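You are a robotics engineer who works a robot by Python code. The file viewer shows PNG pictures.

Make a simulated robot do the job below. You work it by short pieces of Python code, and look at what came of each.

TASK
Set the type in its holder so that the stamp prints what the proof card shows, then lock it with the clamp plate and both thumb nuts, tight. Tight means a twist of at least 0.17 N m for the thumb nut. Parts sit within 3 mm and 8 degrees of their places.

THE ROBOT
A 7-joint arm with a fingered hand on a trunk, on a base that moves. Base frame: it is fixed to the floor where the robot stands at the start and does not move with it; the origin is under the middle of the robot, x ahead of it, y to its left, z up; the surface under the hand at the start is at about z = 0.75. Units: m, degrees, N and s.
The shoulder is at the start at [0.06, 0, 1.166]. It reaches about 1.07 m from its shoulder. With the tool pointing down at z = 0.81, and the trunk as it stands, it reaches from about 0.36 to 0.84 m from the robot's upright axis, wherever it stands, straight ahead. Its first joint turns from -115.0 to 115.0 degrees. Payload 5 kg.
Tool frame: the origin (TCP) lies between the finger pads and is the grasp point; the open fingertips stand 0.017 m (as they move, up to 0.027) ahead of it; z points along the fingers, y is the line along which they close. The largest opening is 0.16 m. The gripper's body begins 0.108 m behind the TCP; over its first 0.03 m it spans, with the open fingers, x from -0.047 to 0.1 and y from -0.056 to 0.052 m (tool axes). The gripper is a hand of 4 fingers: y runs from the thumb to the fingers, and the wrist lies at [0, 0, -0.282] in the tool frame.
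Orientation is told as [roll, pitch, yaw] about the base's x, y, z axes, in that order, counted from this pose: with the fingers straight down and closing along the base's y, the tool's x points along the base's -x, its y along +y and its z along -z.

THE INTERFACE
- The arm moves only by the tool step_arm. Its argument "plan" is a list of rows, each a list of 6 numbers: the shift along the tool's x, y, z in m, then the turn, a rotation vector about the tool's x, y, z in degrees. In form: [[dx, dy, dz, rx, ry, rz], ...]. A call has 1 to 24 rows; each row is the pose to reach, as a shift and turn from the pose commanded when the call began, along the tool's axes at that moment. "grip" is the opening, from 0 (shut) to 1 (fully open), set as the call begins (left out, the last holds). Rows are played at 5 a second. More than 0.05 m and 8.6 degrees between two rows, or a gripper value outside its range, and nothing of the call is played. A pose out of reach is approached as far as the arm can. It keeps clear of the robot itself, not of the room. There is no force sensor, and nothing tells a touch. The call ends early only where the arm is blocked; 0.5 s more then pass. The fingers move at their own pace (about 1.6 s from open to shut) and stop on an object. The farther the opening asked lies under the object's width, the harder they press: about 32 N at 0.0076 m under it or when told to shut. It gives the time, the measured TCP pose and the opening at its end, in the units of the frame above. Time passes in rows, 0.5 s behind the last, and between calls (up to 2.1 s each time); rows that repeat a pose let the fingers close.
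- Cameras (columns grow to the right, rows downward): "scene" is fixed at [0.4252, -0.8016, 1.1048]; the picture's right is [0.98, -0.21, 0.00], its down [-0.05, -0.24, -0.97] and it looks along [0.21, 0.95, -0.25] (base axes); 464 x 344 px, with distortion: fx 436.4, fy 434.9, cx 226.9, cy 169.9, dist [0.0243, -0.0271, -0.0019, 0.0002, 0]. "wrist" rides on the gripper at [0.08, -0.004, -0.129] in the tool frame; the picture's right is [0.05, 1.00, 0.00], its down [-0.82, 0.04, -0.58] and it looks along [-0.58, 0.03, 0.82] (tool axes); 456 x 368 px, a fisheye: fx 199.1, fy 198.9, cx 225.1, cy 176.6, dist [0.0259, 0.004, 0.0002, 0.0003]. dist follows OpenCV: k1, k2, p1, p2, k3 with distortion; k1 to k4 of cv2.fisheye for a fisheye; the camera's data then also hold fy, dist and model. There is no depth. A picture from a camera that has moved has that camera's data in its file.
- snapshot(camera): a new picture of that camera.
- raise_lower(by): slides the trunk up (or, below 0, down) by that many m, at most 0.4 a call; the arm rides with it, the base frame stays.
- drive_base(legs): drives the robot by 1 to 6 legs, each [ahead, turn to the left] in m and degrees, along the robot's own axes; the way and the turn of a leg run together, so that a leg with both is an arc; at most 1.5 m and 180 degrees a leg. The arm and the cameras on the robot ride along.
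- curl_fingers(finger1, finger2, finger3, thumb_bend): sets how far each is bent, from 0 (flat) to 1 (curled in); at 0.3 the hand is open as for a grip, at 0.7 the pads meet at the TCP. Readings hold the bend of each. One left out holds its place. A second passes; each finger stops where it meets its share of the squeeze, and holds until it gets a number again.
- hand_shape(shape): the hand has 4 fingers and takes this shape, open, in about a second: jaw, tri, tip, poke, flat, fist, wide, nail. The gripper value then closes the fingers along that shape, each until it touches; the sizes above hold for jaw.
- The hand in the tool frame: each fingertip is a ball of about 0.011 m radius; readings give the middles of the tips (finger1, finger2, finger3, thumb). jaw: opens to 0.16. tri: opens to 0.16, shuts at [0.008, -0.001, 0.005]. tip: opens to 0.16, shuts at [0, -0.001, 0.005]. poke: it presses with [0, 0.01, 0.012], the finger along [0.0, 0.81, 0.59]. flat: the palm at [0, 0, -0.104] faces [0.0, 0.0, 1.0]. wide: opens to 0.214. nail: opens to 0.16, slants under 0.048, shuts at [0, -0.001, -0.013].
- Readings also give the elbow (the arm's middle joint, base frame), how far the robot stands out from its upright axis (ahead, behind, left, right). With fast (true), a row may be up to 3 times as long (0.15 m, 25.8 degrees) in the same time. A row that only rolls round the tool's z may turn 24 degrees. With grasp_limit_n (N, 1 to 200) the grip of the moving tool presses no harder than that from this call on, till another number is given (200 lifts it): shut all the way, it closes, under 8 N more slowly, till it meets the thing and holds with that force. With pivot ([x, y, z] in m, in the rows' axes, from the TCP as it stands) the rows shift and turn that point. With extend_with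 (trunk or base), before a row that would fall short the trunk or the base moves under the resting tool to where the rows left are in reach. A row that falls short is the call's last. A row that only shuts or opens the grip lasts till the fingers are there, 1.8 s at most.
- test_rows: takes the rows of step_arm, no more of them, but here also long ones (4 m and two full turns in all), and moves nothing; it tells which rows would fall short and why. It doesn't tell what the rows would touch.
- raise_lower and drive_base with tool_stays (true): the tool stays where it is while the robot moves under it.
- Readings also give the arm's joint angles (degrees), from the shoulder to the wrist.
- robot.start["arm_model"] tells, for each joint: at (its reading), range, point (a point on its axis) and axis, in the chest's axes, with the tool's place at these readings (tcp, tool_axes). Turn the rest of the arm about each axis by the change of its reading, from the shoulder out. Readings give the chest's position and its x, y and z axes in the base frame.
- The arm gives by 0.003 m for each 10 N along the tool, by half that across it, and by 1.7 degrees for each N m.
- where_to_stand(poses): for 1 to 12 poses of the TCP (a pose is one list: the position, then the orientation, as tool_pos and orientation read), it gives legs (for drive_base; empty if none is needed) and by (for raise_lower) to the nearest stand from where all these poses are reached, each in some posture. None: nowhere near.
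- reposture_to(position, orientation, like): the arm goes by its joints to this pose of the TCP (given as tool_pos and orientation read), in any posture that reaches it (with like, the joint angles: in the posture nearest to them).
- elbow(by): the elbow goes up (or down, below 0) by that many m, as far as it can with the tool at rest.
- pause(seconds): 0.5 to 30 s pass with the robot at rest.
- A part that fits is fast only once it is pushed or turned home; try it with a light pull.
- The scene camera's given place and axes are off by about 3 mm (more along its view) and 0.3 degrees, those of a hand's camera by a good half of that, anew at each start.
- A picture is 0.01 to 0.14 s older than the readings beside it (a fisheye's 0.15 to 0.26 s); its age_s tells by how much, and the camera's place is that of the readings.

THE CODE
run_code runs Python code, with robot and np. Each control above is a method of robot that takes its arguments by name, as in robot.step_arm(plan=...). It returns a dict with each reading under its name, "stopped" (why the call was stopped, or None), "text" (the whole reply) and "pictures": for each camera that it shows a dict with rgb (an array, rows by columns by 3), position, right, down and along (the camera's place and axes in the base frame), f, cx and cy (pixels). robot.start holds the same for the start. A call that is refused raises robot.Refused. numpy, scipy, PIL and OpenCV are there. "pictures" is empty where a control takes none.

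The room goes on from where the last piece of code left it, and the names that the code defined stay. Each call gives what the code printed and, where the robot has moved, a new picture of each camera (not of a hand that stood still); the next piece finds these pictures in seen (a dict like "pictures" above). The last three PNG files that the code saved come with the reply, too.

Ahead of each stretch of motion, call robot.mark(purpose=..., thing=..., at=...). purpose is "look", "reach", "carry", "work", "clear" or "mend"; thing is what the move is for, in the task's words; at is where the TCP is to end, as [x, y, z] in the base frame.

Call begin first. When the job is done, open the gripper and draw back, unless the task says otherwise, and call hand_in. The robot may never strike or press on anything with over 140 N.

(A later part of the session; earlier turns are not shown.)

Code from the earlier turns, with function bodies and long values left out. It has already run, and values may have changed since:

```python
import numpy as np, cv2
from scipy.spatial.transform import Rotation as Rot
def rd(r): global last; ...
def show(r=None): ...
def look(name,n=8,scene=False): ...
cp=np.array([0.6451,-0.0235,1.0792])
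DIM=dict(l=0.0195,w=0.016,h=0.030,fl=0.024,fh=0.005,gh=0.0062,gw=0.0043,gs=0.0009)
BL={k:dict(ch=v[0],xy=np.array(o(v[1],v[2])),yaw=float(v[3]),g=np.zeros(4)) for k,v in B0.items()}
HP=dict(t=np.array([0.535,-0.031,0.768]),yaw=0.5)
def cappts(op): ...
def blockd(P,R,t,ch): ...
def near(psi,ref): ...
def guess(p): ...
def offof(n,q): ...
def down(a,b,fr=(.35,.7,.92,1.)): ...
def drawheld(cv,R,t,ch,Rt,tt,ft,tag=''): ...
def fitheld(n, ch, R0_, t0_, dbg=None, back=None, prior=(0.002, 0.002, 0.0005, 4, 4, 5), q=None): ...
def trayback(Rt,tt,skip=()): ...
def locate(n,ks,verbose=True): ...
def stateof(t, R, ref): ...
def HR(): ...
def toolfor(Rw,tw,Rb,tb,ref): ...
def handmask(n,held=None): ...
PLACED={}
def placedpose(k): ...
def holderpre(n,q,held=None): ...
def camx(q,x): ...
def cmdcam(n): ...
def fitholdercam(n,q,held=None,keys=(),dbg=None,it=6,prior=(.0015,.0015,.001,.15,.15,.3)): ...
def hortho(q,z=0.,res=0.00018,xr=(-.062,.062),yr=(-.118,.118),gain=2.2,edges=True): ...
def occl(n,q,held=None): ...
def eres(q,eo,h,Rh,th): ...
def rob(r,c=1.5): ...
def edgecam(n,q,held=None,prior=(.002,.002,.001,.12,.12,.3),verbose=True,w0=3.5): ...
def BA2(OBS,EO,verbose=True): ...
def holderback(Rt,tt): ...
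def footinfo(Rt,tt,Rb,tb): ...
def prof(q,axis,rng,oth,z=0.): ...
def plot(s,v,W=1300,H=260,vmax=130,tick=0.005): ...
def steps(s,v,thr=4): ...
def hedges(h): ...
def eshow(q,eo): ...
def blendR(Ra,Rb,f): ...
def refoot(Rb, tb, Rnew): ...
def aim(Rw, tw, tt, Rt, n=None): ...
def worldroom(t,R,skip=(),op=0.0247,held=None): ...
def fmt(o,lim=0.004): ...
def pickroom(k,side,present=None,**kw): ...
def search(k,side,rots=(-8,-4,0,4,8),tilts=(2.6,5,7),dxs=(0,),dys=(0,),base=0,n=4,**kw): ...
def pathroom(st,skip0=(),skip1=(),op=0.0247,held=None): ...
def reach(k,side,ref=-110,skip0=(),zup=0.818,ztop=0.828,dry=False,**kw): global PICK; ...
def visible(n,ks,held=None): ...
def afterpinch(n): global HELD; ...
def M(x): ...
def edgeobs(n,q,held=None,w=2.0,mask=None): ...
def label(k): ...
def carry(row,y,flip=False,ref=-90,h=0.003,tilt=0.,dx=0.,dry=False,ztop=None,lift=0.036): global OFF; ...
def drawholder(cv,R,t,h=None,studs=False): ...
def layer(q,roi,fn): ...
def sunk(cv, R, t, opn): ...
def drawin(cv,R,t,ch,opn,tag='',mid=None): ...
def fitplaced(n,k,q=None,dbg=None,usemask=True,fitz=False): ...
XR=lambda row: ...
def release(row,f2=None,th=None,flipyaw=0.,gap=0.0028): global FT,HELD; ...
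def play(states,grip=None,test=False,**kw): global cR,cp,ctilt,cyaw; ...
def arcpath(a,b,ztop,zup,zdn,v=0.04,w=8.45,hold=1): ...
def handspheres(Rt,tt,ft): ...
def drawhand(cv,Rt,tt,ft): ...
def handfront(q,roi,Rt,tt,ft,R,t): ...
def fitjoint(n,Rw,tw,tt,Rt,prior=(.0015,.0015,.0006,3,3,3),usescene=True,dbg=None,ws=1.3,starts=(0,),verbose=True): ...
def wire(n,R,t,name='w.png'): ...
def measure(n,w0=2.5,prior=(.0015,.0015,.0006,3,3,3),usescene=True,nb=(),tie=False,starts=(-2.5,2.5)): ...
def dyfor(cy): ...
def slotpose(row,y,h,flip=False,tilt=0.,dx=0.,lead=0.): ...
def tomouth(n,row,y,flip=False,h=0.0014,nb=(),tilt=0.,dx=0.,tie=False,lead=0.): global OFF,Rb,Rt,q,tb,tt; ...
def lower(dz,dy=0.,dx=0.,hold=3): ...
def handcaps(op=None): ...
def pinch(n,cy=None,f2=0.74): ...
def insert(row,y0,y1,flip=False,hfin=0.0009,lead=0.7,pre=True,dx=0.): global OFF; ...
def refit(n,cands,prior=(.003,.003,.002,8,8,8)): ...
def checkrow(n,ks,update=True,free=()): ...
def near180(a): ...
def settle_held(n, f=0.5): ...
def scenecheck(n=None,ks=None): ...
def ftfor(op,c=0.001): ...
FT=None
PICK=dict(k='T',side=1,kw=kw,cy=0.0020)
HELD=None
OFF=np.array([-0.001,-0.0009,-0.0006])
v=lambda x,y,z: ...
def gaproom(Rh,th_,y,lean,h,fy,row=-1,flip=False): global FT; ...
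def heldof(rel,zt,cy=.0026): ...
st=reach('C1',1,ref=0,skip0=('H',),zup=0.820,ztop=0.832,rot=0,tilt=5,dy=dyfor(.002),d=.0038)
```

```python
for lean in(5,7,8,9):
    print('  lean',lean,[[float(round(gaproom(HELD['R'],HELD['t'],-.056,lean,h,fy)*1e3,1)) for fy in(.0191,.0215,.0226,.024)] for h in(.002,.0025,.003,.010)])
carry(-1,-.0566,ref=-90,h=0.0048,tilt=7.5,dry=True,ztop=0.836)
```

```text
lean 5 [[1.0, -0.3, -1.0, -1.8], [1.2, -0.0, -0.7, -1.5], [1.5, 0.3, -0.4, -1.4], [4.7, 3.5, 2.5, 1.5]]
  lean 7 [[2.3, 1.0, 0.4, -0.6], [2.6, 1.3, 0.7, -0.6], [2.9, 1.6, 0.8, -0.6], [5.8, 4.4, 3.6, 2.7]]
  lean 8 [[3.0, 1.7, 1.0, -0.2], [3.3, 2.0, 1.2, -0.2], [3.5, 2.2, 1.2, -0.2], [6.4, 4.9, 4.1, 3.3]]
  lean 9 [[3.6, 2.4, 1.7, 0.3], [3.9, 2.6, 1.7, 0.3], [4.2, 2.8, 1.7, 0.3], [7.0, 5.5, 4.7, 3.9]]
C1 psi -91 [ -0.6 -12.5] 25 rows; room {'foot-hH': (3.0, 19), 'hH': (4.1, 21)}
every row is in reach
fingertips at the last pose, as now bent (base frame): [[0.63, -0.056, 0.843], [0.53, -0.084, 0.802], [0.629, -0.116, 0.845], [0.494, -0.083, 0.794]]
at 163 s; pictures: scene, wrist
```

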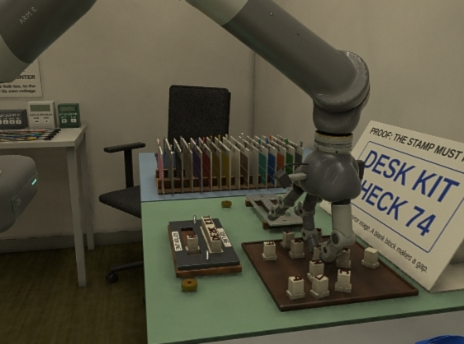

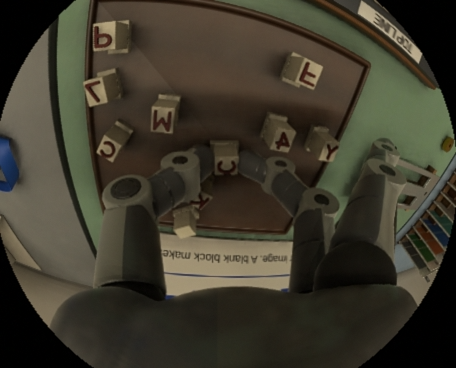

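```python
carry(-1,-.0566,ref=-90,h=0.0048,tilt=7.5,ztop=0.836)
look('C1c',scene=True); q,tt,Rt,Rb,tb=measure('C1c',nb=['H','D'])
```

```text
C1 psi -91 [ -0.6 -12.5] 25 rows; room {'foot-hH': (3.0, 19), 'hH': (4.1, 21)}
{'t': 167.8, 'stopped': None, 'tool_pos': [0.5105, -0.0832, 0.8033], 'orientation': [12.3, -0.2, -91.3], 'opening': 0.1307, 'bend': [0.02, 0.66, 0.0, 0.68], 'fingertips': [[0.0299, 0.124, -0.0146], [-0.0003, 0.0191, 0.0048], [-0.0304, 0.1249, -0.0149], [0.0003, -0.0174, 0.0041]], 'joint angles': [-2.3, 9.4, -16.5, 139.3, 8.6, 23.4, -31.5]}
edges C1c 70 [-0.1   1.04 -0.55] [0.01 0.03 0.13] mad px 0.17
placed H C1c [-19.53 -37.72] 1.8 rms 6.9 n 1239
placed D C1c [ 20.43 -56.98] 0.7 rms 8.9 n 521
tool-cmd [-1.27 -0.18 -1.57] [0.01 0.03 0.13]
starts [(29598, [-0.3, 0.8, 0.1]), (29583, [-0.3, 0.7, 0.1])]
joint C1c in hand [-0.96  2.52 -0.72] d(world) [ 0.35 -0.15 -0.03] [-0.28  0.7   0.1 ] rms 3.2
foot in holder frame [-19.9  -55.74   4.15] yaw 0.27 lean x -6.76 y 0.25
at 168 s; pictures: scene, wrist, d.png, w.png
```

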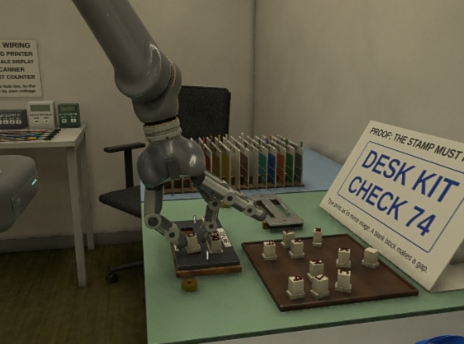

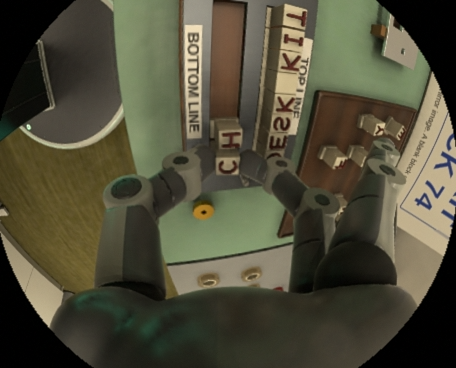

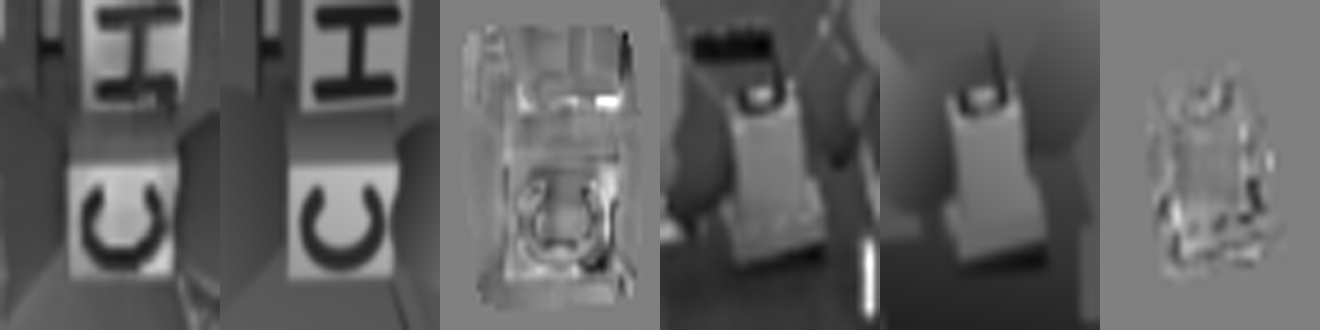

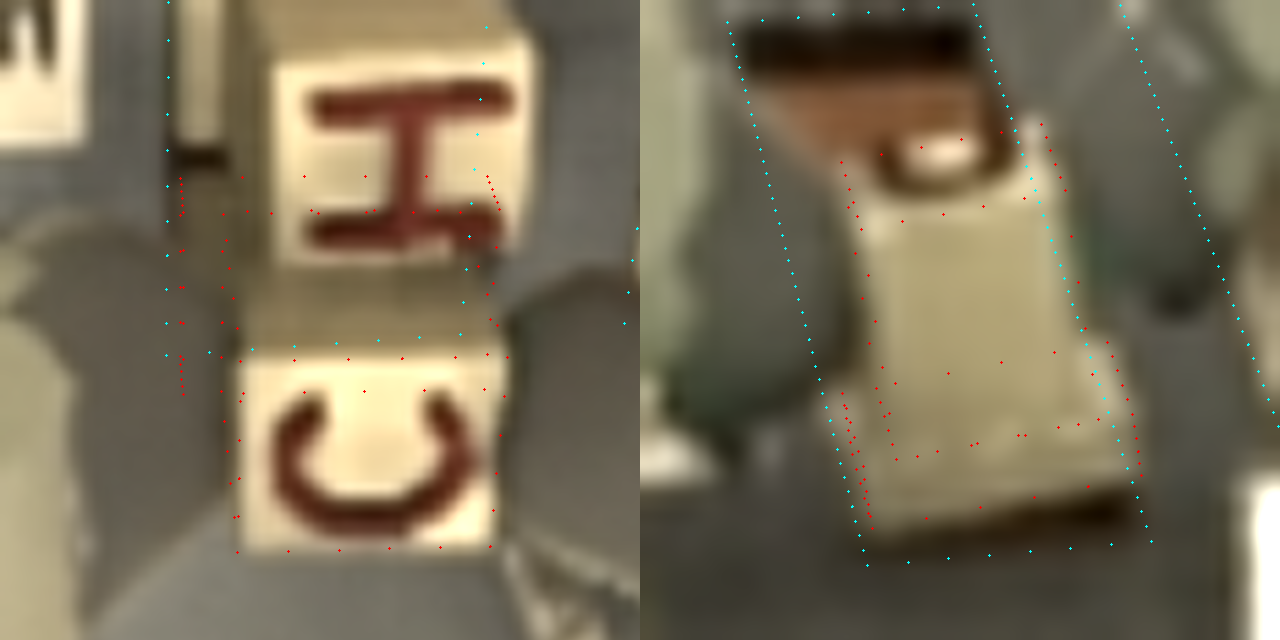

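```python
def ledge():
    R=HR().T@Rt@Rb; t=HR().T@(Rt@tb+tt-HP['t']); foot=t-R[:,2]*DIM['h']
    C=np.array([foot+R[:,0]*a*.012+R[:,1]*b*.008 for a in(-1,1) for b in(-1,1)]); print('foot corners',np.round(C*1e3,1).tolist())
def fingerroom(fys=(None,.0215,.0226,.024),tt_=None,Rt_=None):
    global FT
    tt_=tt if tt_ is None else tt_; Rt_=Rt if Rt_ is None else Rt_; out=[]
    for fy in fys:
        FT=np.array(last['fingertips'])
        if fy: FT[1]=[0,fy,.0055]; FT[3]=[0,-.0245,.0045]
        P,r=cappts(None); FT=None; P=P@Rt_.T+tt_
        d={k:(blockd(P,*placedpose(k),BL[k]['ch'])-r).min() for k in PLACED if k!=(HELD or {}).get('k')}
        d['top']=(P[:,2]-r).min()-HP['t'][2]
        out.append((fy,{k:round(float(v)*1e3,1) for k,v in d.items() if v<.003}))
    print(out)
HELD['R'],HELD['t']=Rb,tb
lower(-0.0072,0,0.0001); show()
look('C1i',scene=True); q,tt,Rt,Rb,tb=measure('C1i',nb=['H','D']); ledge(); fingerroom()
```

```text
{'t': 169.1, 'stopped': None, 'tool_pos': [0.5106, -0.0839, 0.7962], 'orientation': [12.3, -0.2, -91.3], 'opening': 0.131, 'bend': [0.02, 0.66, 0.0, 0.68], 'fingertips': [[0.0299, 0.124, -0.0146], [0.0009, 0.0204, 0.0054], [-0.0304, 0.1249, -0.0149], [0.0003, -0.0174, 0.0041]], 'joint angles': [-1.4, 10.5, -15.8, 139.4, 10.4, 22.1, -32.8]}
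edges C1i 70 [-0.12  0.01 -0.64] [-0.    0.03  0.02] mad px 0.26
placed H C1i [-19.6  -37.54] 1.2 rms 7.6 n 1290
placed D C1i [ 20.13 -57.15] 0.7 rms 6.7 n 414
tool-cmd [-1.46 -1.28 -1.66] [-0.    0.03  0.02]
starts [(28139, [0.1, 0.4, -0.4]), (28116, [0.3, 0.6, -0.5])]
joint C1i in hand [-0.82  2.55 -0.91] d(world) [-0.    0.13  0.19] [ 0.32  0.61 -0.49] rms 3.1
foot in holder frame [-20.29 -56.61  -2.98] yaw -0.37 lean x -6.15 y 0.02
foot corners [[-32.3, -64.5, -4.3], [-32.2, -48.5, -4.3], [-8.4, -64.7, -1.7], [-8.3, -48.7, -1.7]]
[(None, {'D': 2.4, 'H': 2.1, 'top': 0.3}), (0.0215, {'D': 1.7, 'H': 2.7, 'top': -1.3}), (0.0226, {'E2': 2.2, 'D': 1.1, 'top': -1.3}), (0.024, {'E2': 1.3, 'D': -0.3, 'top': -1.3})]
at 169 s; pictures: scene, wrist, d.png, w.png
```

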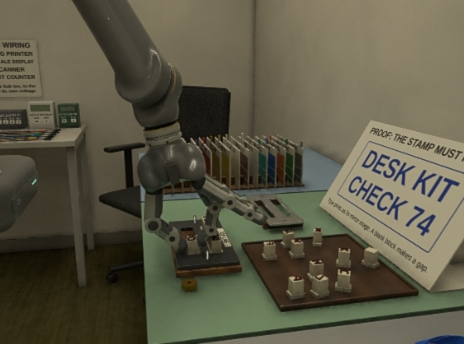

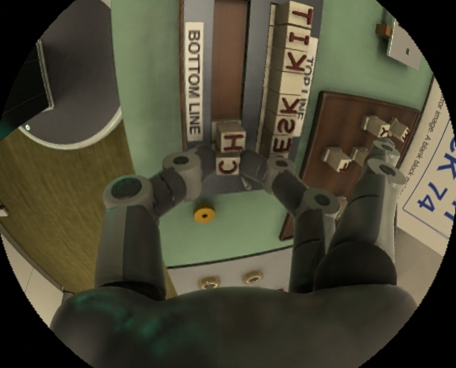

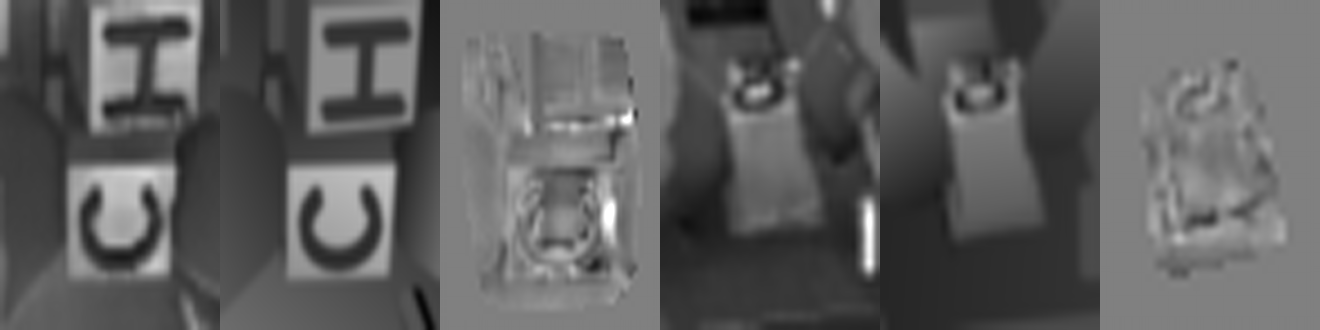

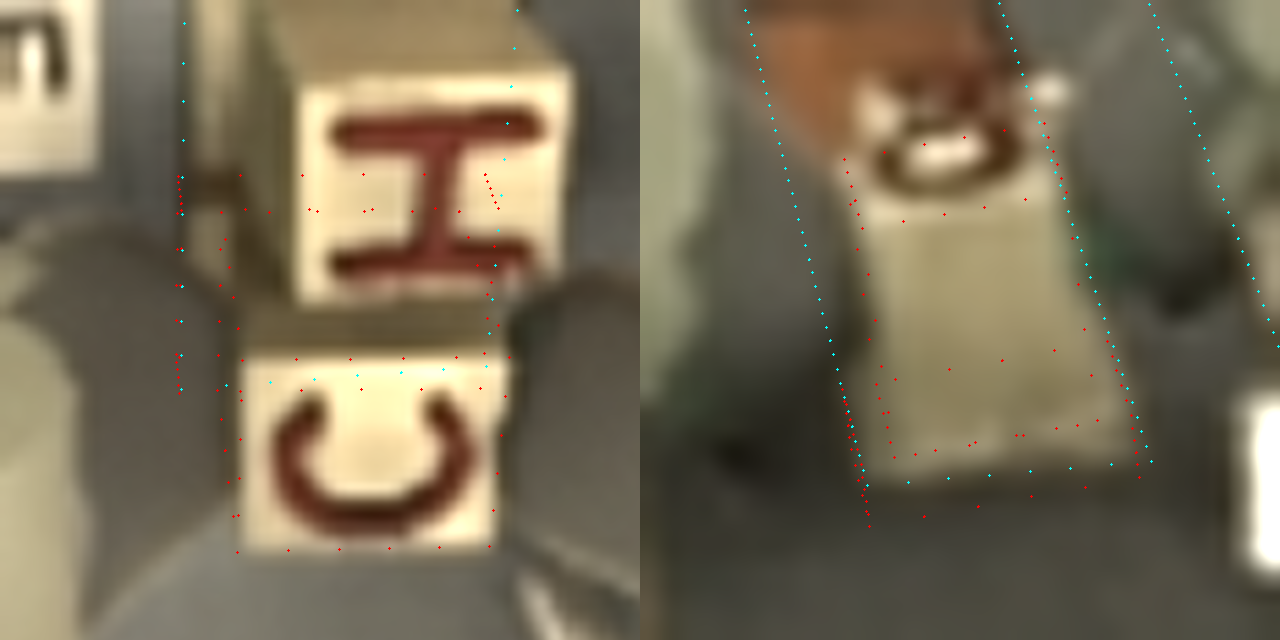

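```python
PLACED['C1']=dict(x=-.0199,y=-.0566,yaw=0.)
release(-1,f2=0.642,th=0.648)
look('C1r',scene=True); checkrow('C1r',['C1','H','D','E2'],update=True,free=('C1',)); scenecheck()
```

```text
curl 0.642 0.648 [0.02, 0.64, 0.0, 0.64] [0.0002, 0.0228, 0.0064] [0.0, -0.0253, 0.0036]
edges C1r 68 [ 0.12  0.15 -0.35] [-0.    0.02  0.08] mad px 0.11
placed C1 C1r [-21.34 -56.15] -1.6 rms 11.8 n 1350
placed H C1r [-19.66 -37.18] 1.6 rms 8.3 n 1357
placed D C1r [ 20.04 -57.51] 0.5 rms 5.2 n 373
placed E2 C1r [ 20.13 -40.9 ] 0.5 rms 8.1 n 1104
[('Y', [-0.7, -0.3], 13.9), ('F', [-0.0, -0.1], 11.5), ('4', [0.0, 0.0], 8.9), ('P', [-0.1, -0.2], 6.4), ('M', [-0.3, -0.4], 7.3), ('7', [-0.1, -0.4], 5.7), ('C2', [-0.2, -0.5], 7.0), ('_1', [-0.8, -1.4], 10.4), ('K2', [-0.0, -0.4], 5.9), ('E1', [-0.6, -0.4], 13.4)]
at 170 s; pictures: scene, wrist, d.png, w.png
```

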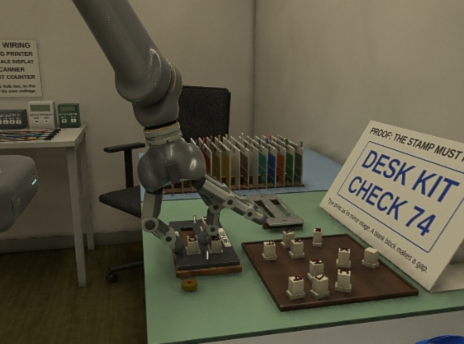

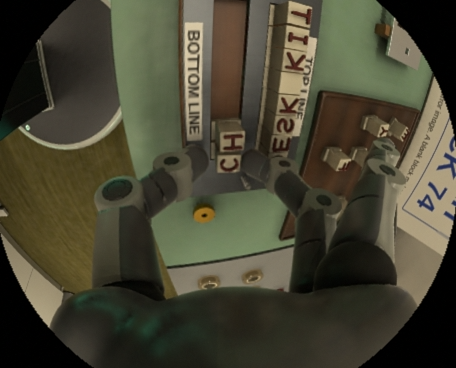

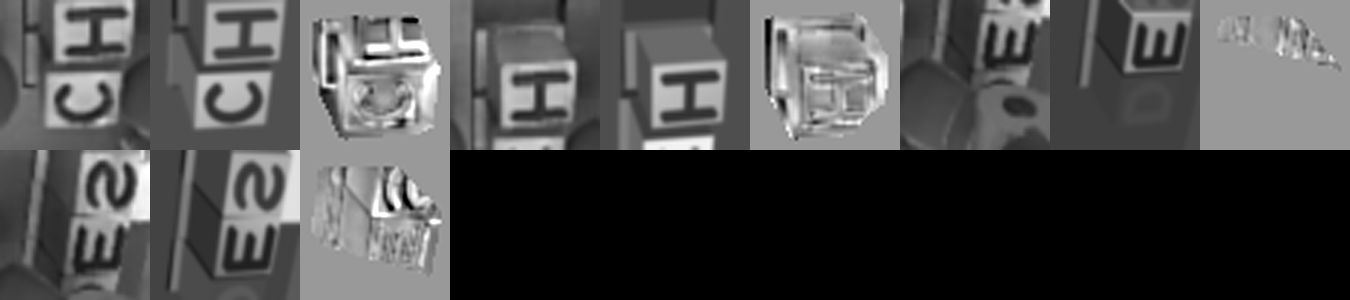

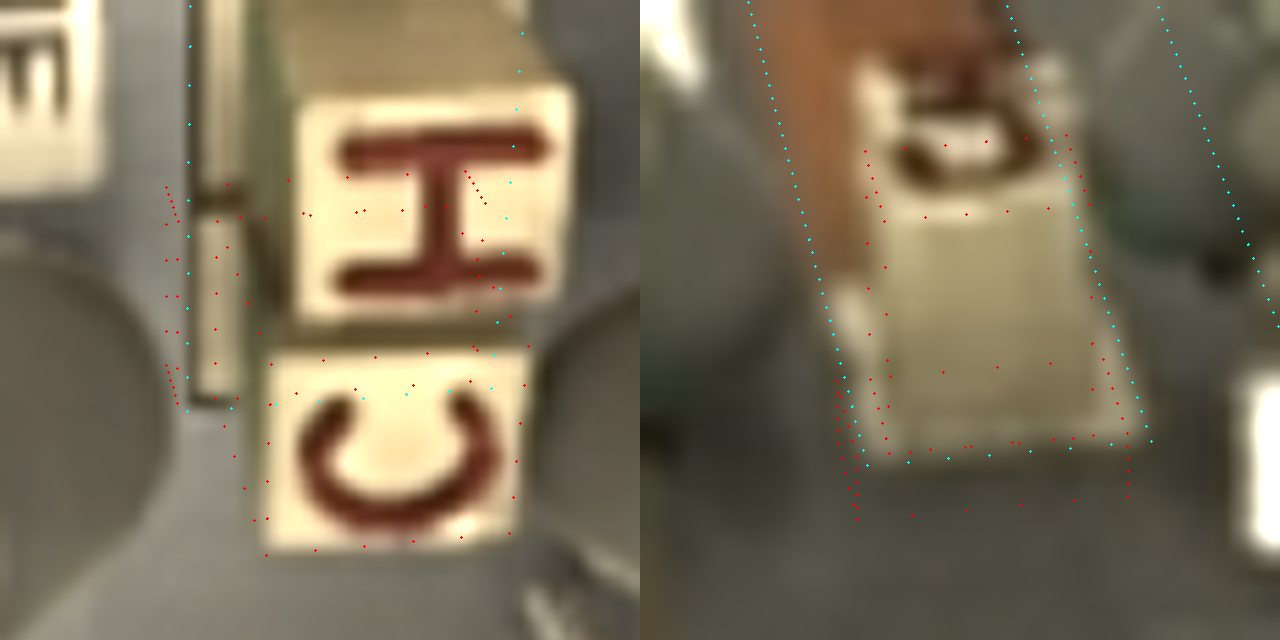

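```python
PLACED['C1']=dict(x=-.0201,y=-.0564,yaw=0.); PLACED['H'].update(y=-.0375)
print(OFF)
for tl in(6,):
    print(tl,[pickroom('E1',1,rot=r,tilt=tl,dy=dyfor(.0008),d=.0032) for r in(-4,0,4)])
st=reach('E1',1,ref=0,skip0=('C1',),zup=0.822,ztop=0.832,dry=True,rot=0,tilt=6,dy=dyfor(.0008),d=.0032)
print(np.round(st,3))
```

```text
[-0.0013 -0.0013 -0.001 ]
6 [{}, {}, {}]
E1 psi -26 17 rows; room {'hE2': (2.2, 0), 'hD': (1.1, 0), 'hH': (4.4, 0)}
every row is in reach
fingertips at the last pose, as now bent (base frame): [[0.787, 0.057, 0.813], [0.77, -0.045, 0.782], [0.841, 0.032, 0.814], [0.749, -0.087, 0.779]]
[[  0.511  -0.082   0.803 -91.335  -0.606 -12.464]
 [  0.511  -0.082   0.812 -91.335  -0.606 -12.464]
 [  0.511  -0.082   0.822 -91.335  -0.606 -12.464]
 [  0.521  -0.081   0.829 -88.649  -0.359 -12.059]
 [  0.542  -0.08    0.832 -83.196   0.142 -11.237]
 [  0.573  -0.078   0.832 -75.058   0.891 -10.011]
 [  0.604  -0.075   0.832 -66.919   1.64   -8.784]
 [  0.635  -0.073   0.832 -58.78    2.388  -7.558]
 [  0.666  -0.071   0.832 -50.642   3.137  -6.331]
 [  0.697  -0.068   0.832 -42.503   3.885  -5.105]
 [  0.728  -0.066   0.832 -34.365   4.634  -3.878]
 [  0.749  -0.065   0.827 -28.912   5.135  -3.056]
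 [  0.76   -0.064   0.814 -26.226   5.382  -2.651]
 [  0.76   -0.064   0.808 -26.226   5.382  -2.651]
 [  0.76   -0.064   0.8   -26.226   5.382  -2.651]
 [  0.76   -0.064   0.791 -26.226   5.382  -2.651]
 [  0.76   -0.064   0.787 -26.226   5.382  -2.651]]
at 170 s; pictures: scene, wrist
```

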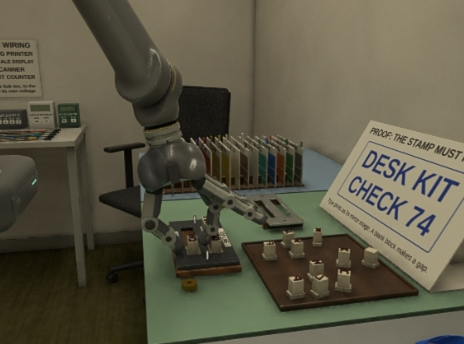

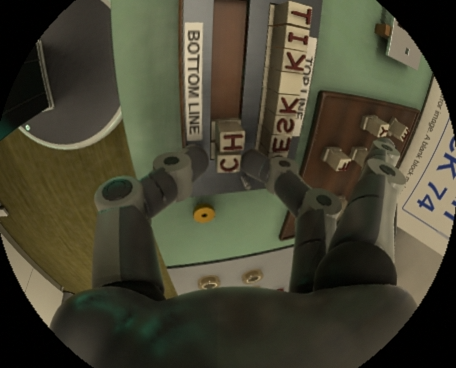

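```python
st=reach('E1',1,ref=0,skip0=('C1',),zup=0.826,ztop=0.838,rot=0,tilt=6,dy=dyfor(.0005),d=.0032); PICK['cy']=0.0016
print('z err',last['tool_pos'][2]-cp[2])
if last['tool_pos'][2]-cp[2]<0.0003:
    pinch('E1p'); settle_held('E1p'); print(np.round(HELD['R'],3))
```

```text
E1 psi -26 17 rows; room {'hE2': (2.5, 0), 'hD': (1.5, 0), 'hH': (4.6, 0)}
{'t': 174.1, 'stopped': None, 'tool_pos': [0.7607, -0.0662, 0.786], 'orientation': [6.1, -0.1, -26.1], 'opening': 0.1377, 'bend': [0.02, 0.64, 0.0, 0.64], 'fingertips': [[0.0299, 0.124, -0.0146], [0.0002, 0.0228, 0.0064], [-0.0304, 0.1249, -0.0149], [0.0, -0.0253, 0.0036]], 'joint angles': [6.5, 43.6, -2.7, 83.4, -6.3, 60.3, -94.5]}
z err -0.0008637911528975861
thumb aim 0.677 [0.02, 0.66, 0.0, 0.67] [0.0001, 0.0186, 0.0052] [-0.0007, -0.0183, 0.0038]
['Y', '4', 'F', 'M', 'C2', '7']
E1p tool-cmd [-0.75 -1.72 -1.71] [ 0.09  0.03 -0.  ] px [0.1  0.14 0.23 0.08 0.05 0.15]
stood at [0.68 1.14 0.19]
held E1p t [0.39 0.61 0.17] d [-0.29 -0.91 -0.02] [-1.82  0.71  0.45] rms 3.7
world lean [-0.13 -1.96] yaw change -0.39 foot shift [ 0.09  0.36 -0.02]
gap 14.9 [0.39 1.6  0.17]
[[-0.003  1.    -0.005]
 [ 0.996  0.004  0.09 ]
 [ 0.09  -0.005 -0.996]]
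at 175 s; pictures: scene, wrist, d.png
```

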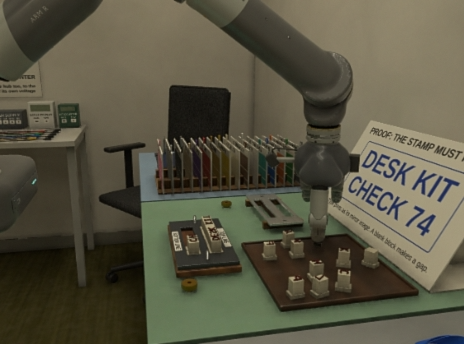

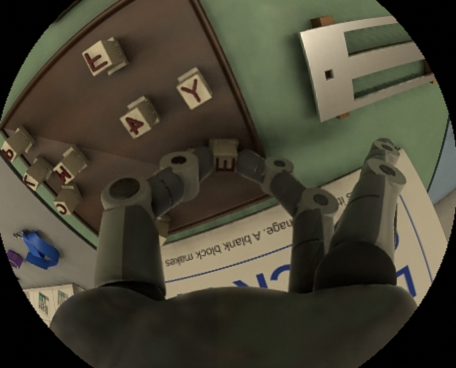

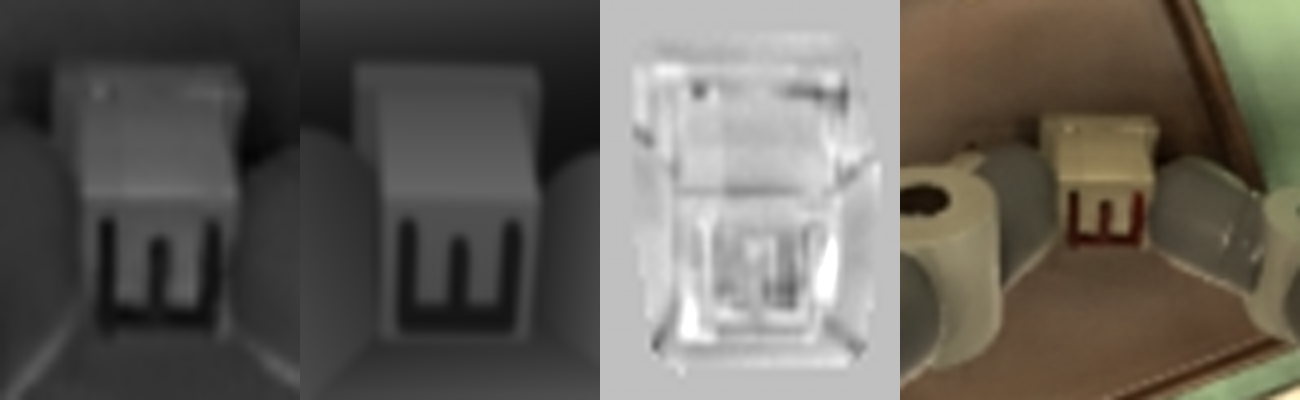

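```python
carry(-1,-.0183,ref=-90,h=0.0046,tilt=7.3,ztop=0.838)
look('E1c',scene=True); q,tt,Rt,Rb,tb=measure('E1c',nb=['H','S']); ledge(); fingerroom((None,))
```

```text
E1 psi -91 [ -0.5 -12.4] 20 rows; room {'foot-hH': (3.4, 14), 'hH': (4.9, 16)}
{'t': 179.3, 'stopped': None, 'tool_pos': [0.5115, -0.0463, 0.8048], 'orientation': [12.2, -0.4, -90.7], 'opening': 0.1301, 'bend': [0.02, 0.66, 0.0, 0.67], 'fingertips': [[0.0299, 0.124, -0.0146], [0.0001, 0.0186, 0.0052], [-0.0304, 0.1249, -0.0149], [0.0008, -0.0168, 0.0038]], 'joint angles': [-11.0, 8.6, -19.2, 140.0, 5.7, 23.1, -23.3]}
edges E1c 53 [ 0.67 -0.09 -0.33] [-0.    0.    0.01] mad px 0.22
placed H E1c [-19.56 -37.64] 0.8 rms 7.1 n 286
placed S E1c [ 20.55 -25.67] 179.6 rms 7.1 n 354
tool-cmd [-0.61 -1.39 -1.32] [-0.    0.    0.01]
starts [(32691, [0.9, 1.8, -0.4]), (32984, [0.7, 2.0, -0.5])]
joint E1c in hand [0.42 2.78 0.21] d(world) [1.16 0.02 0.21] [ 0.91  1.82 -0.43] rms 3.5
foot in holder frame [-18.96 -17.93   4.39] yaw -0.52 lean x -5.46 y -0.83
foot corners [[-31.0, -25.8, 3.1], [-30.8, -9.8, 3.4], [-7.1, -26.0, 5.4], [-6.9, -10.0, 5.7]]
[(None, {})]
at 179 s; pictures: scene, wrist, d.png, w.png
```

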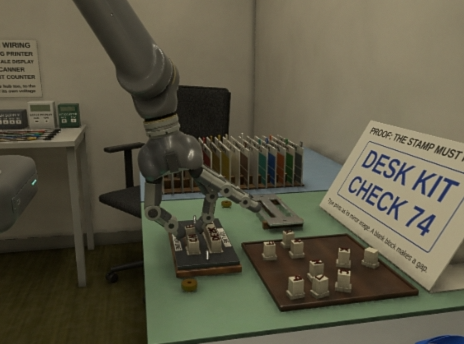

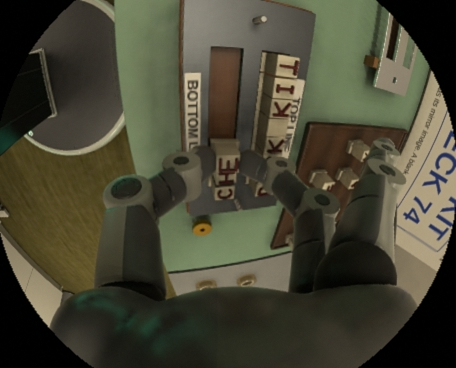

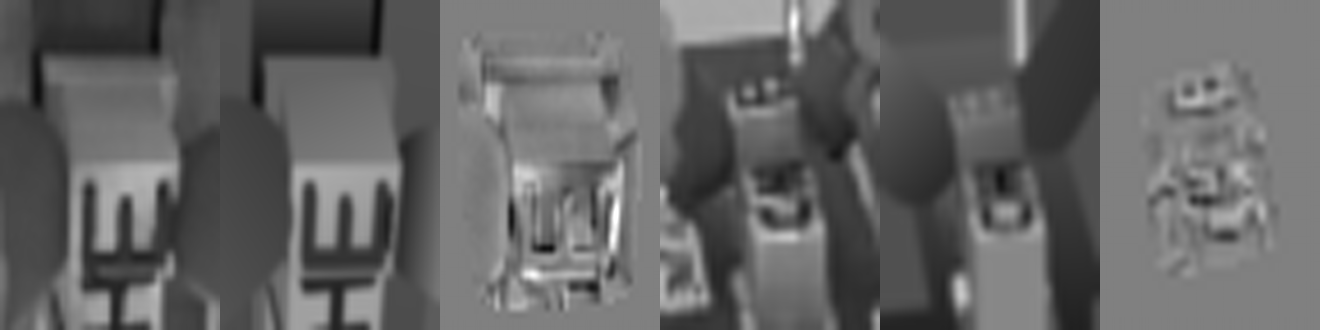

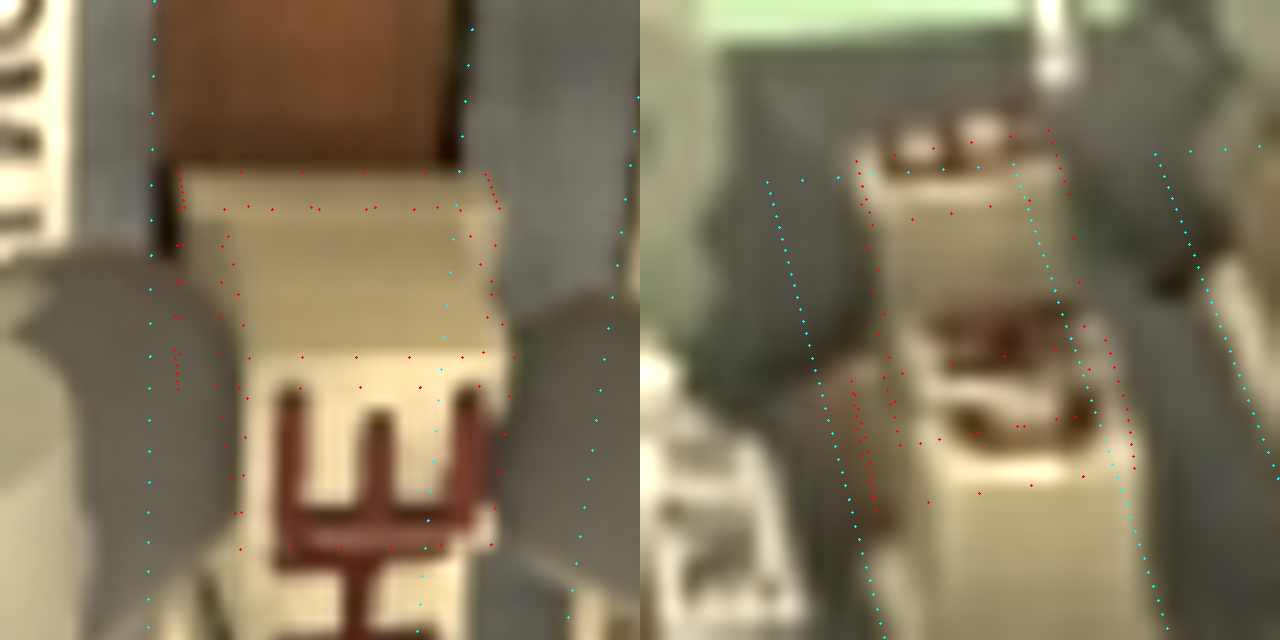

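```python
tomouth('E1m',-1,-.0190,h=0.0024,tilt=6.4,dx=.0001,nb=['H'],lead=0.5); ledge()
```

```text
move [-1.31 -0.43 -2.07] [ 0.58 -1.28 -0.92]
edges E1m 62 [ 0.18 -0.3  -0.25] [-0.    0.01 -0.02] mad px 0.13
placed H E1m [-19.77 -37.64] 1.0 rms 6.1 n 302
tool-cmd [-0.46 -1.7  -1.41] [-0.    0.01 -0.02]
starts [(32507, [-0.4, -0.1, 0.2]), (32441, [-0.3, -0.3, 0.3])]
joint E1m in hand [ 0.66  2.82 -0.14] d(world) [-0.04  0.25  0.34] [-0.31 -0.31  0.28] rms 3.5
foot in holder frame [-19.56 -19.19   2.68] yaw 0.34 lean x -6.70 y 0.77
foot corners [[-31.4, -27.3, 1.4], [-31.5, -11.3, 1.2], [-7.6, -27.1, 4.2], [-7.7, -11.1, 4.0]]
at 180 s; pictures: scene, wrist, d.png, w.png
```

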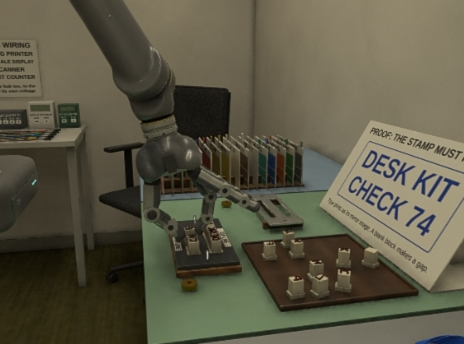

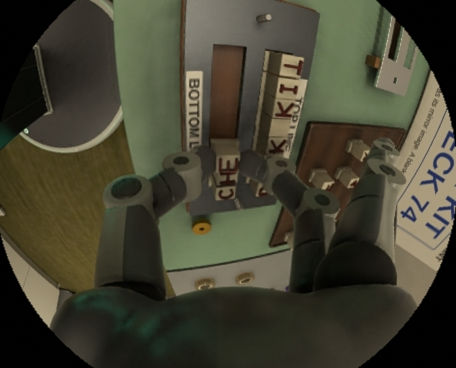

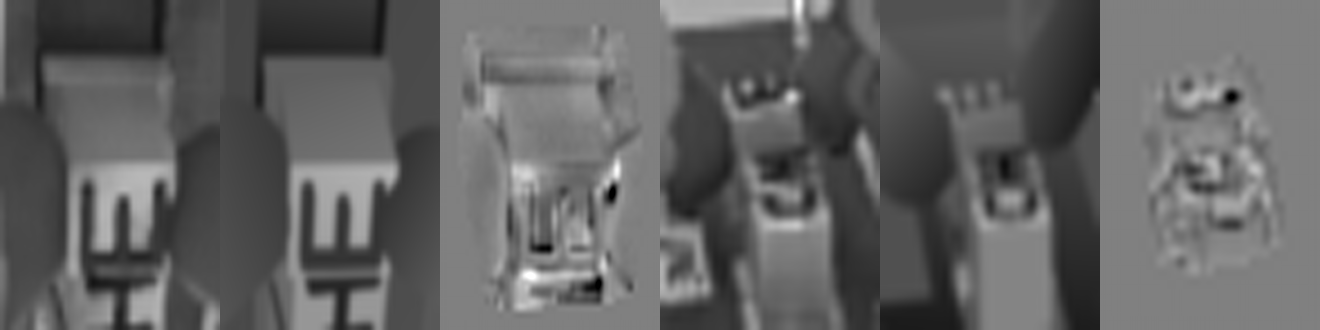

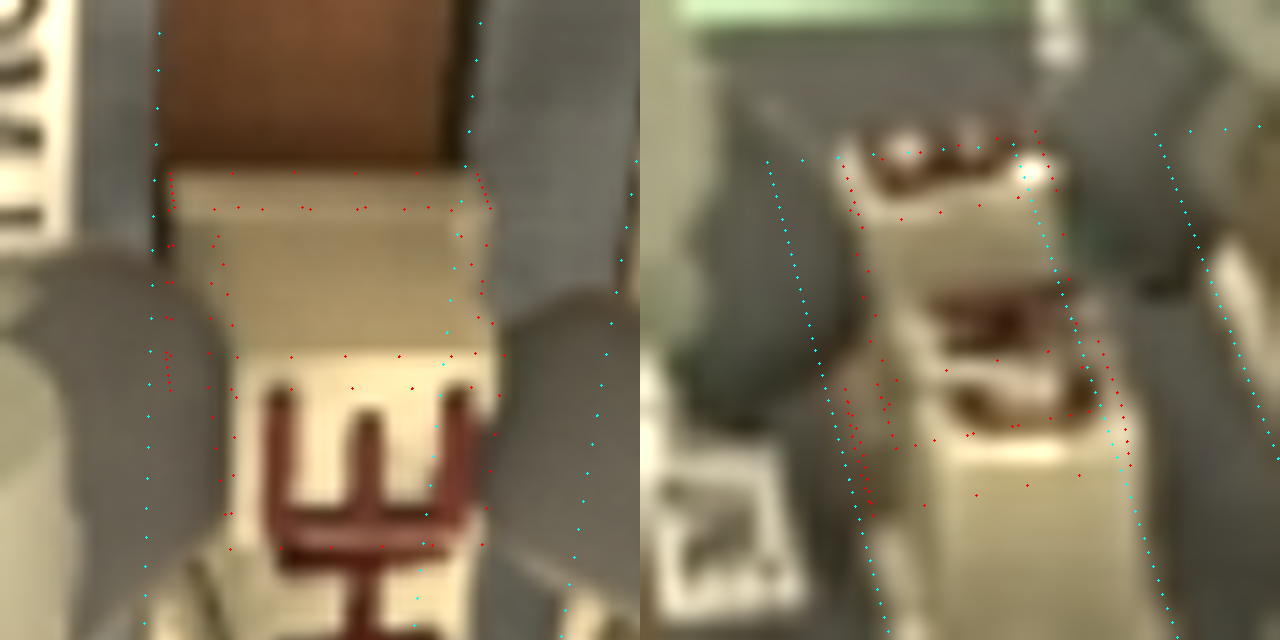

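```python
Hs=dict(PLACED['H']); PLACED['H']['y']=-.0412
fingerroom((None,.0228),tt+HR()@[-.0003,-.006,-.0058],Rt); PLACED['H']=Hs; print(last['fingertips'])
```

```text
[(None, {'H': -0.9, 'top': 0.7}), (0.0228, {'S': 1.6, 'E2': 3.0, 'H': 1.7, 'top': -1.4})]
[[0.0299, 0.124, -0.0146], [0.0001, 0.0186, 0.0052], [-0.0304, 0.1249, -0.0149], [0.0008, -0.0168, 0.0038]]
at 180 s; pictures: none, as the robot has not moved
```

```python
lower(-0.0057,-0.0053,-0.0003); show(); PLACED['H']['y']=-.0404
look('E1i',scene=True); q,tt,Rt,Rb,tb=measure('E1i',nb=['H','C1']); ledge(); fingerroom((None,.0228))
```

```text
{'t': 182.3, 'stopped': None, 'tool_pos': [0.5102, -0.0518, 0.7964], 'orientation': [13.3, -1.6, -90.3], 'opening': 0.13, 'bend': [0.02, 0.66, 0.0, 0.68], 'fingertips': [[0.0299, 0.124, -0.0146], [0.0002, 0.0197, 0.0051], [-0.0304, 0.1249, -0.0149], [0.0008, -0.0168, 0.0038]], 'joint angles': [-10.6, 9.2, -19.0, 141.5, 6.3, 19.2, -22.9]}
edges E1i 52 [-0.46  0.32 -0.19] [0.   0.01 0.08] mad px 0.16
placed H E1i [-19.99 -39.76] -0.3 rms 5.1 n 403
placed C1 E1i [-19.77 -55.94] 0.1 rms 9.4 n 825
tool-cmd [-0.97 -1.02 -1.37] [0.   0.01 0.08]
starts [(31660, [0.3, -0.3, 0.0]), (31731, [0.4, -0.2, 0.3])]
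joint E1i in hand [ 0.86  3.2  -0.67] d(world) [0.25 0.22 0.6 ] [ 0.31 -0.28  0.01] rms 3.8
foot in holder frame [-20.01 -23.43  -2.37] yaw 0.41 lean x -6.97 y 0.44
foot corners [[-31.9, -31.5, -3.8], [-32.0, -15.5, -3.9], [-8.1, -31.3, -0.8], [-8.2, -15.3, -1.0]]
[(None, {'H': -0.1, 'top': 0.9}), (0.0228, {'S': 2.1, 'K3': 2.8, 'H': 1.8, 'top': -1.3})]
at 182 s; pictures: scene, wrist, d.png, w.png
```

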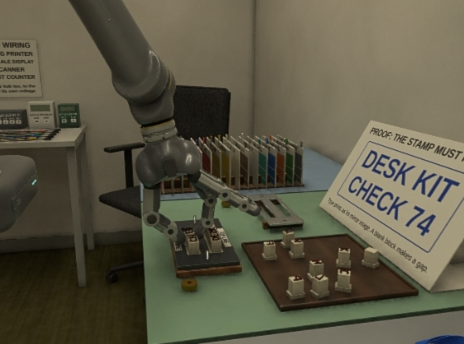

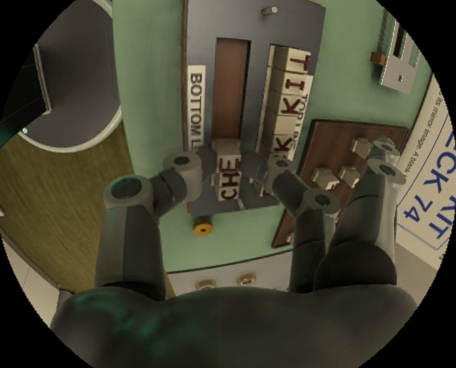

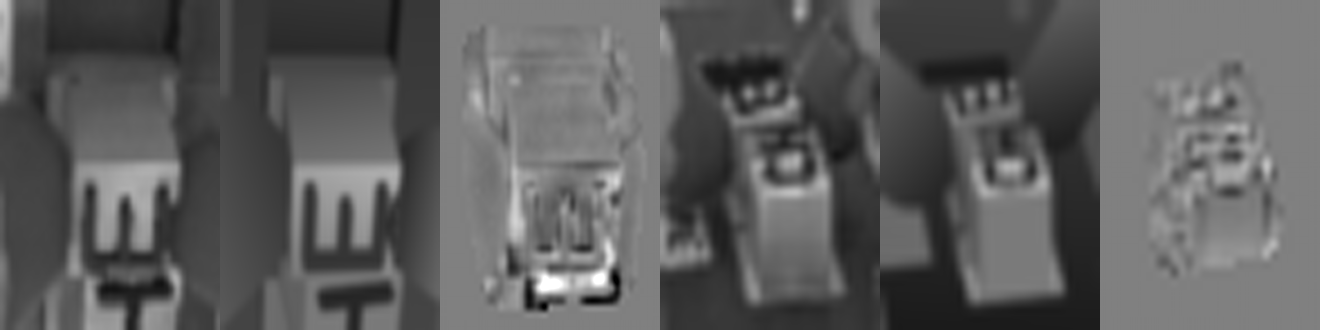

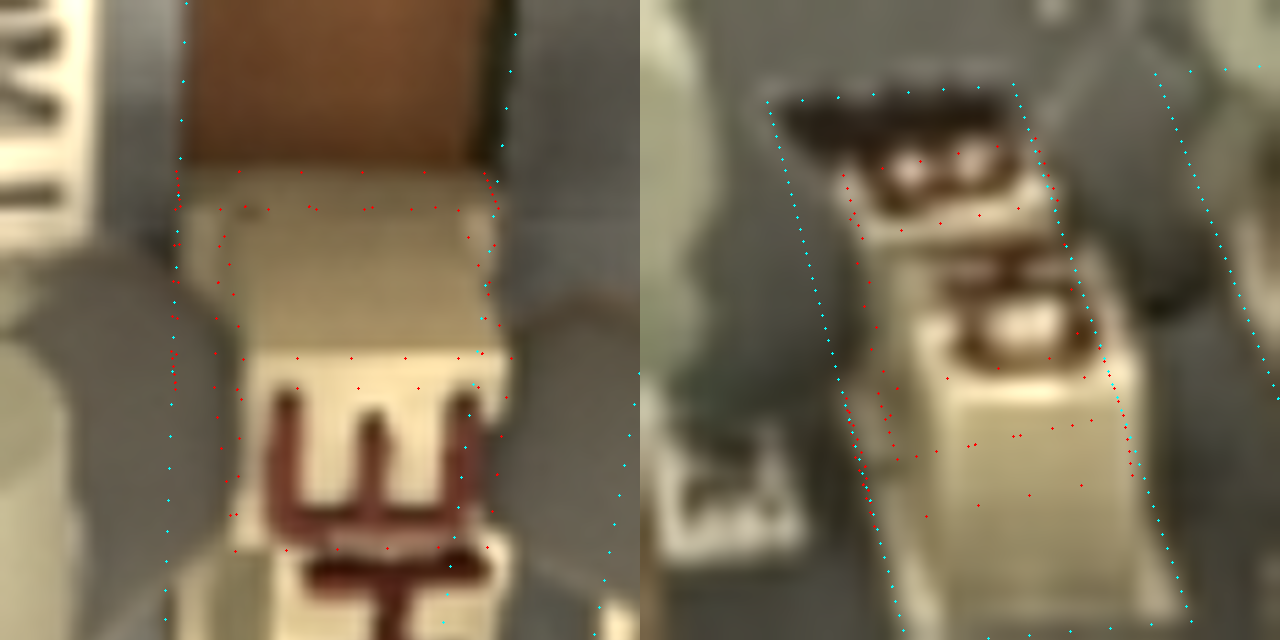

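```python
PLACED['E1']=dict(x=-.0199,y=-.0237,yaw=0.); PLACED['H'].update(x=-.0199,y=-.0399,yaw=0.); PLACED['C1'].update(x=-.0198,y=-.0561)
release(-1,f2=0.642,th=0.648)
look('E1r',scene=True); checkrow('E1r',['E1','H','C1'],update=False,free=('E1',)); scenecheck()
for k in('C2','K2','_1','7','4'):
    print(k,'psi %.0f'%(BL[k]['yaw']-90),[(r,pickroom(k,1,rot=r,tilt=6,dy=dyfor(.0005),d=.0032,dx=-.001)) for r in(-12,-6,0,6,15)])
```

```text
curl 0.642 0.648 [0.02, 0.64, 0.0, 0.64] [-0.0005, 0.0219, 0.0065] [-0.0006, -0.0235, 0.0039]
edges E1r 53 [-0.71  0.26 -0.19] [0.   0.01 0.01] mad px 0.09
placed E1 E1r [-19.9  -23.67] -0.6 rms 16.2 n 1369
placed H E1r [-20.07 -39.59] -0.9 rms 18.6 n 984
placed C1 E1r [-19.94 -55.7 ] 0.2 rms 9.9 n 1137
[('Y', [-0.7, -0.3], 13.7), ('F', [-0.0, -0.1], 11.5), ('4', [0.0, 0.0], 8.9), ('P', [-0.1, -0.2], 6.4), ('M', [-0.3, -0.4], 7.3), ('7', [-0.1, -0.4], 5.8), ('C2', [-0.2, -0.4], 7.0), ('_1', [-0.8, -1.4], 10.5), ('K2', [-0.0, -0.4], 5.9)]
C2 psi 63 [(-12, {'M': 4.7}), (-6, {}), (0, {}), (6, {'7': 4.8}), (15, {'7': 1.2})]
K2 psi 64 [(-12, {'_1': 3.8}), (-6, {'_1': 1.0}), (0, {'_1': -1.5}), (6, {'_1': -3.8}), (15, {'_1': -5.7})]
_1 psi 32 [(-12, {}), (-6, {}), (0, {}), (6, {}), (15, {})]
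7 psi 105 [(-12, {'P': -7.5, 'C2': -7.9}), (-6, {'P': -7.2, 'C2': -8.7}), (0, {'P': -5.4, 'C2': -7.2}), (6, {'P': -3.0, 'C2': -5.1}), (15, {'P': 0.8, 'C2': -1.6})]
4 psi 90 [(-12, {'F': 4.4}), (-6, {'F': 4.1}), (0, {'F': 4.1}), (6, {'F': 4.3}), (15, {'F': 5.2})]
at 184 s; pictures: scene, wrist, d.png, w.png
```

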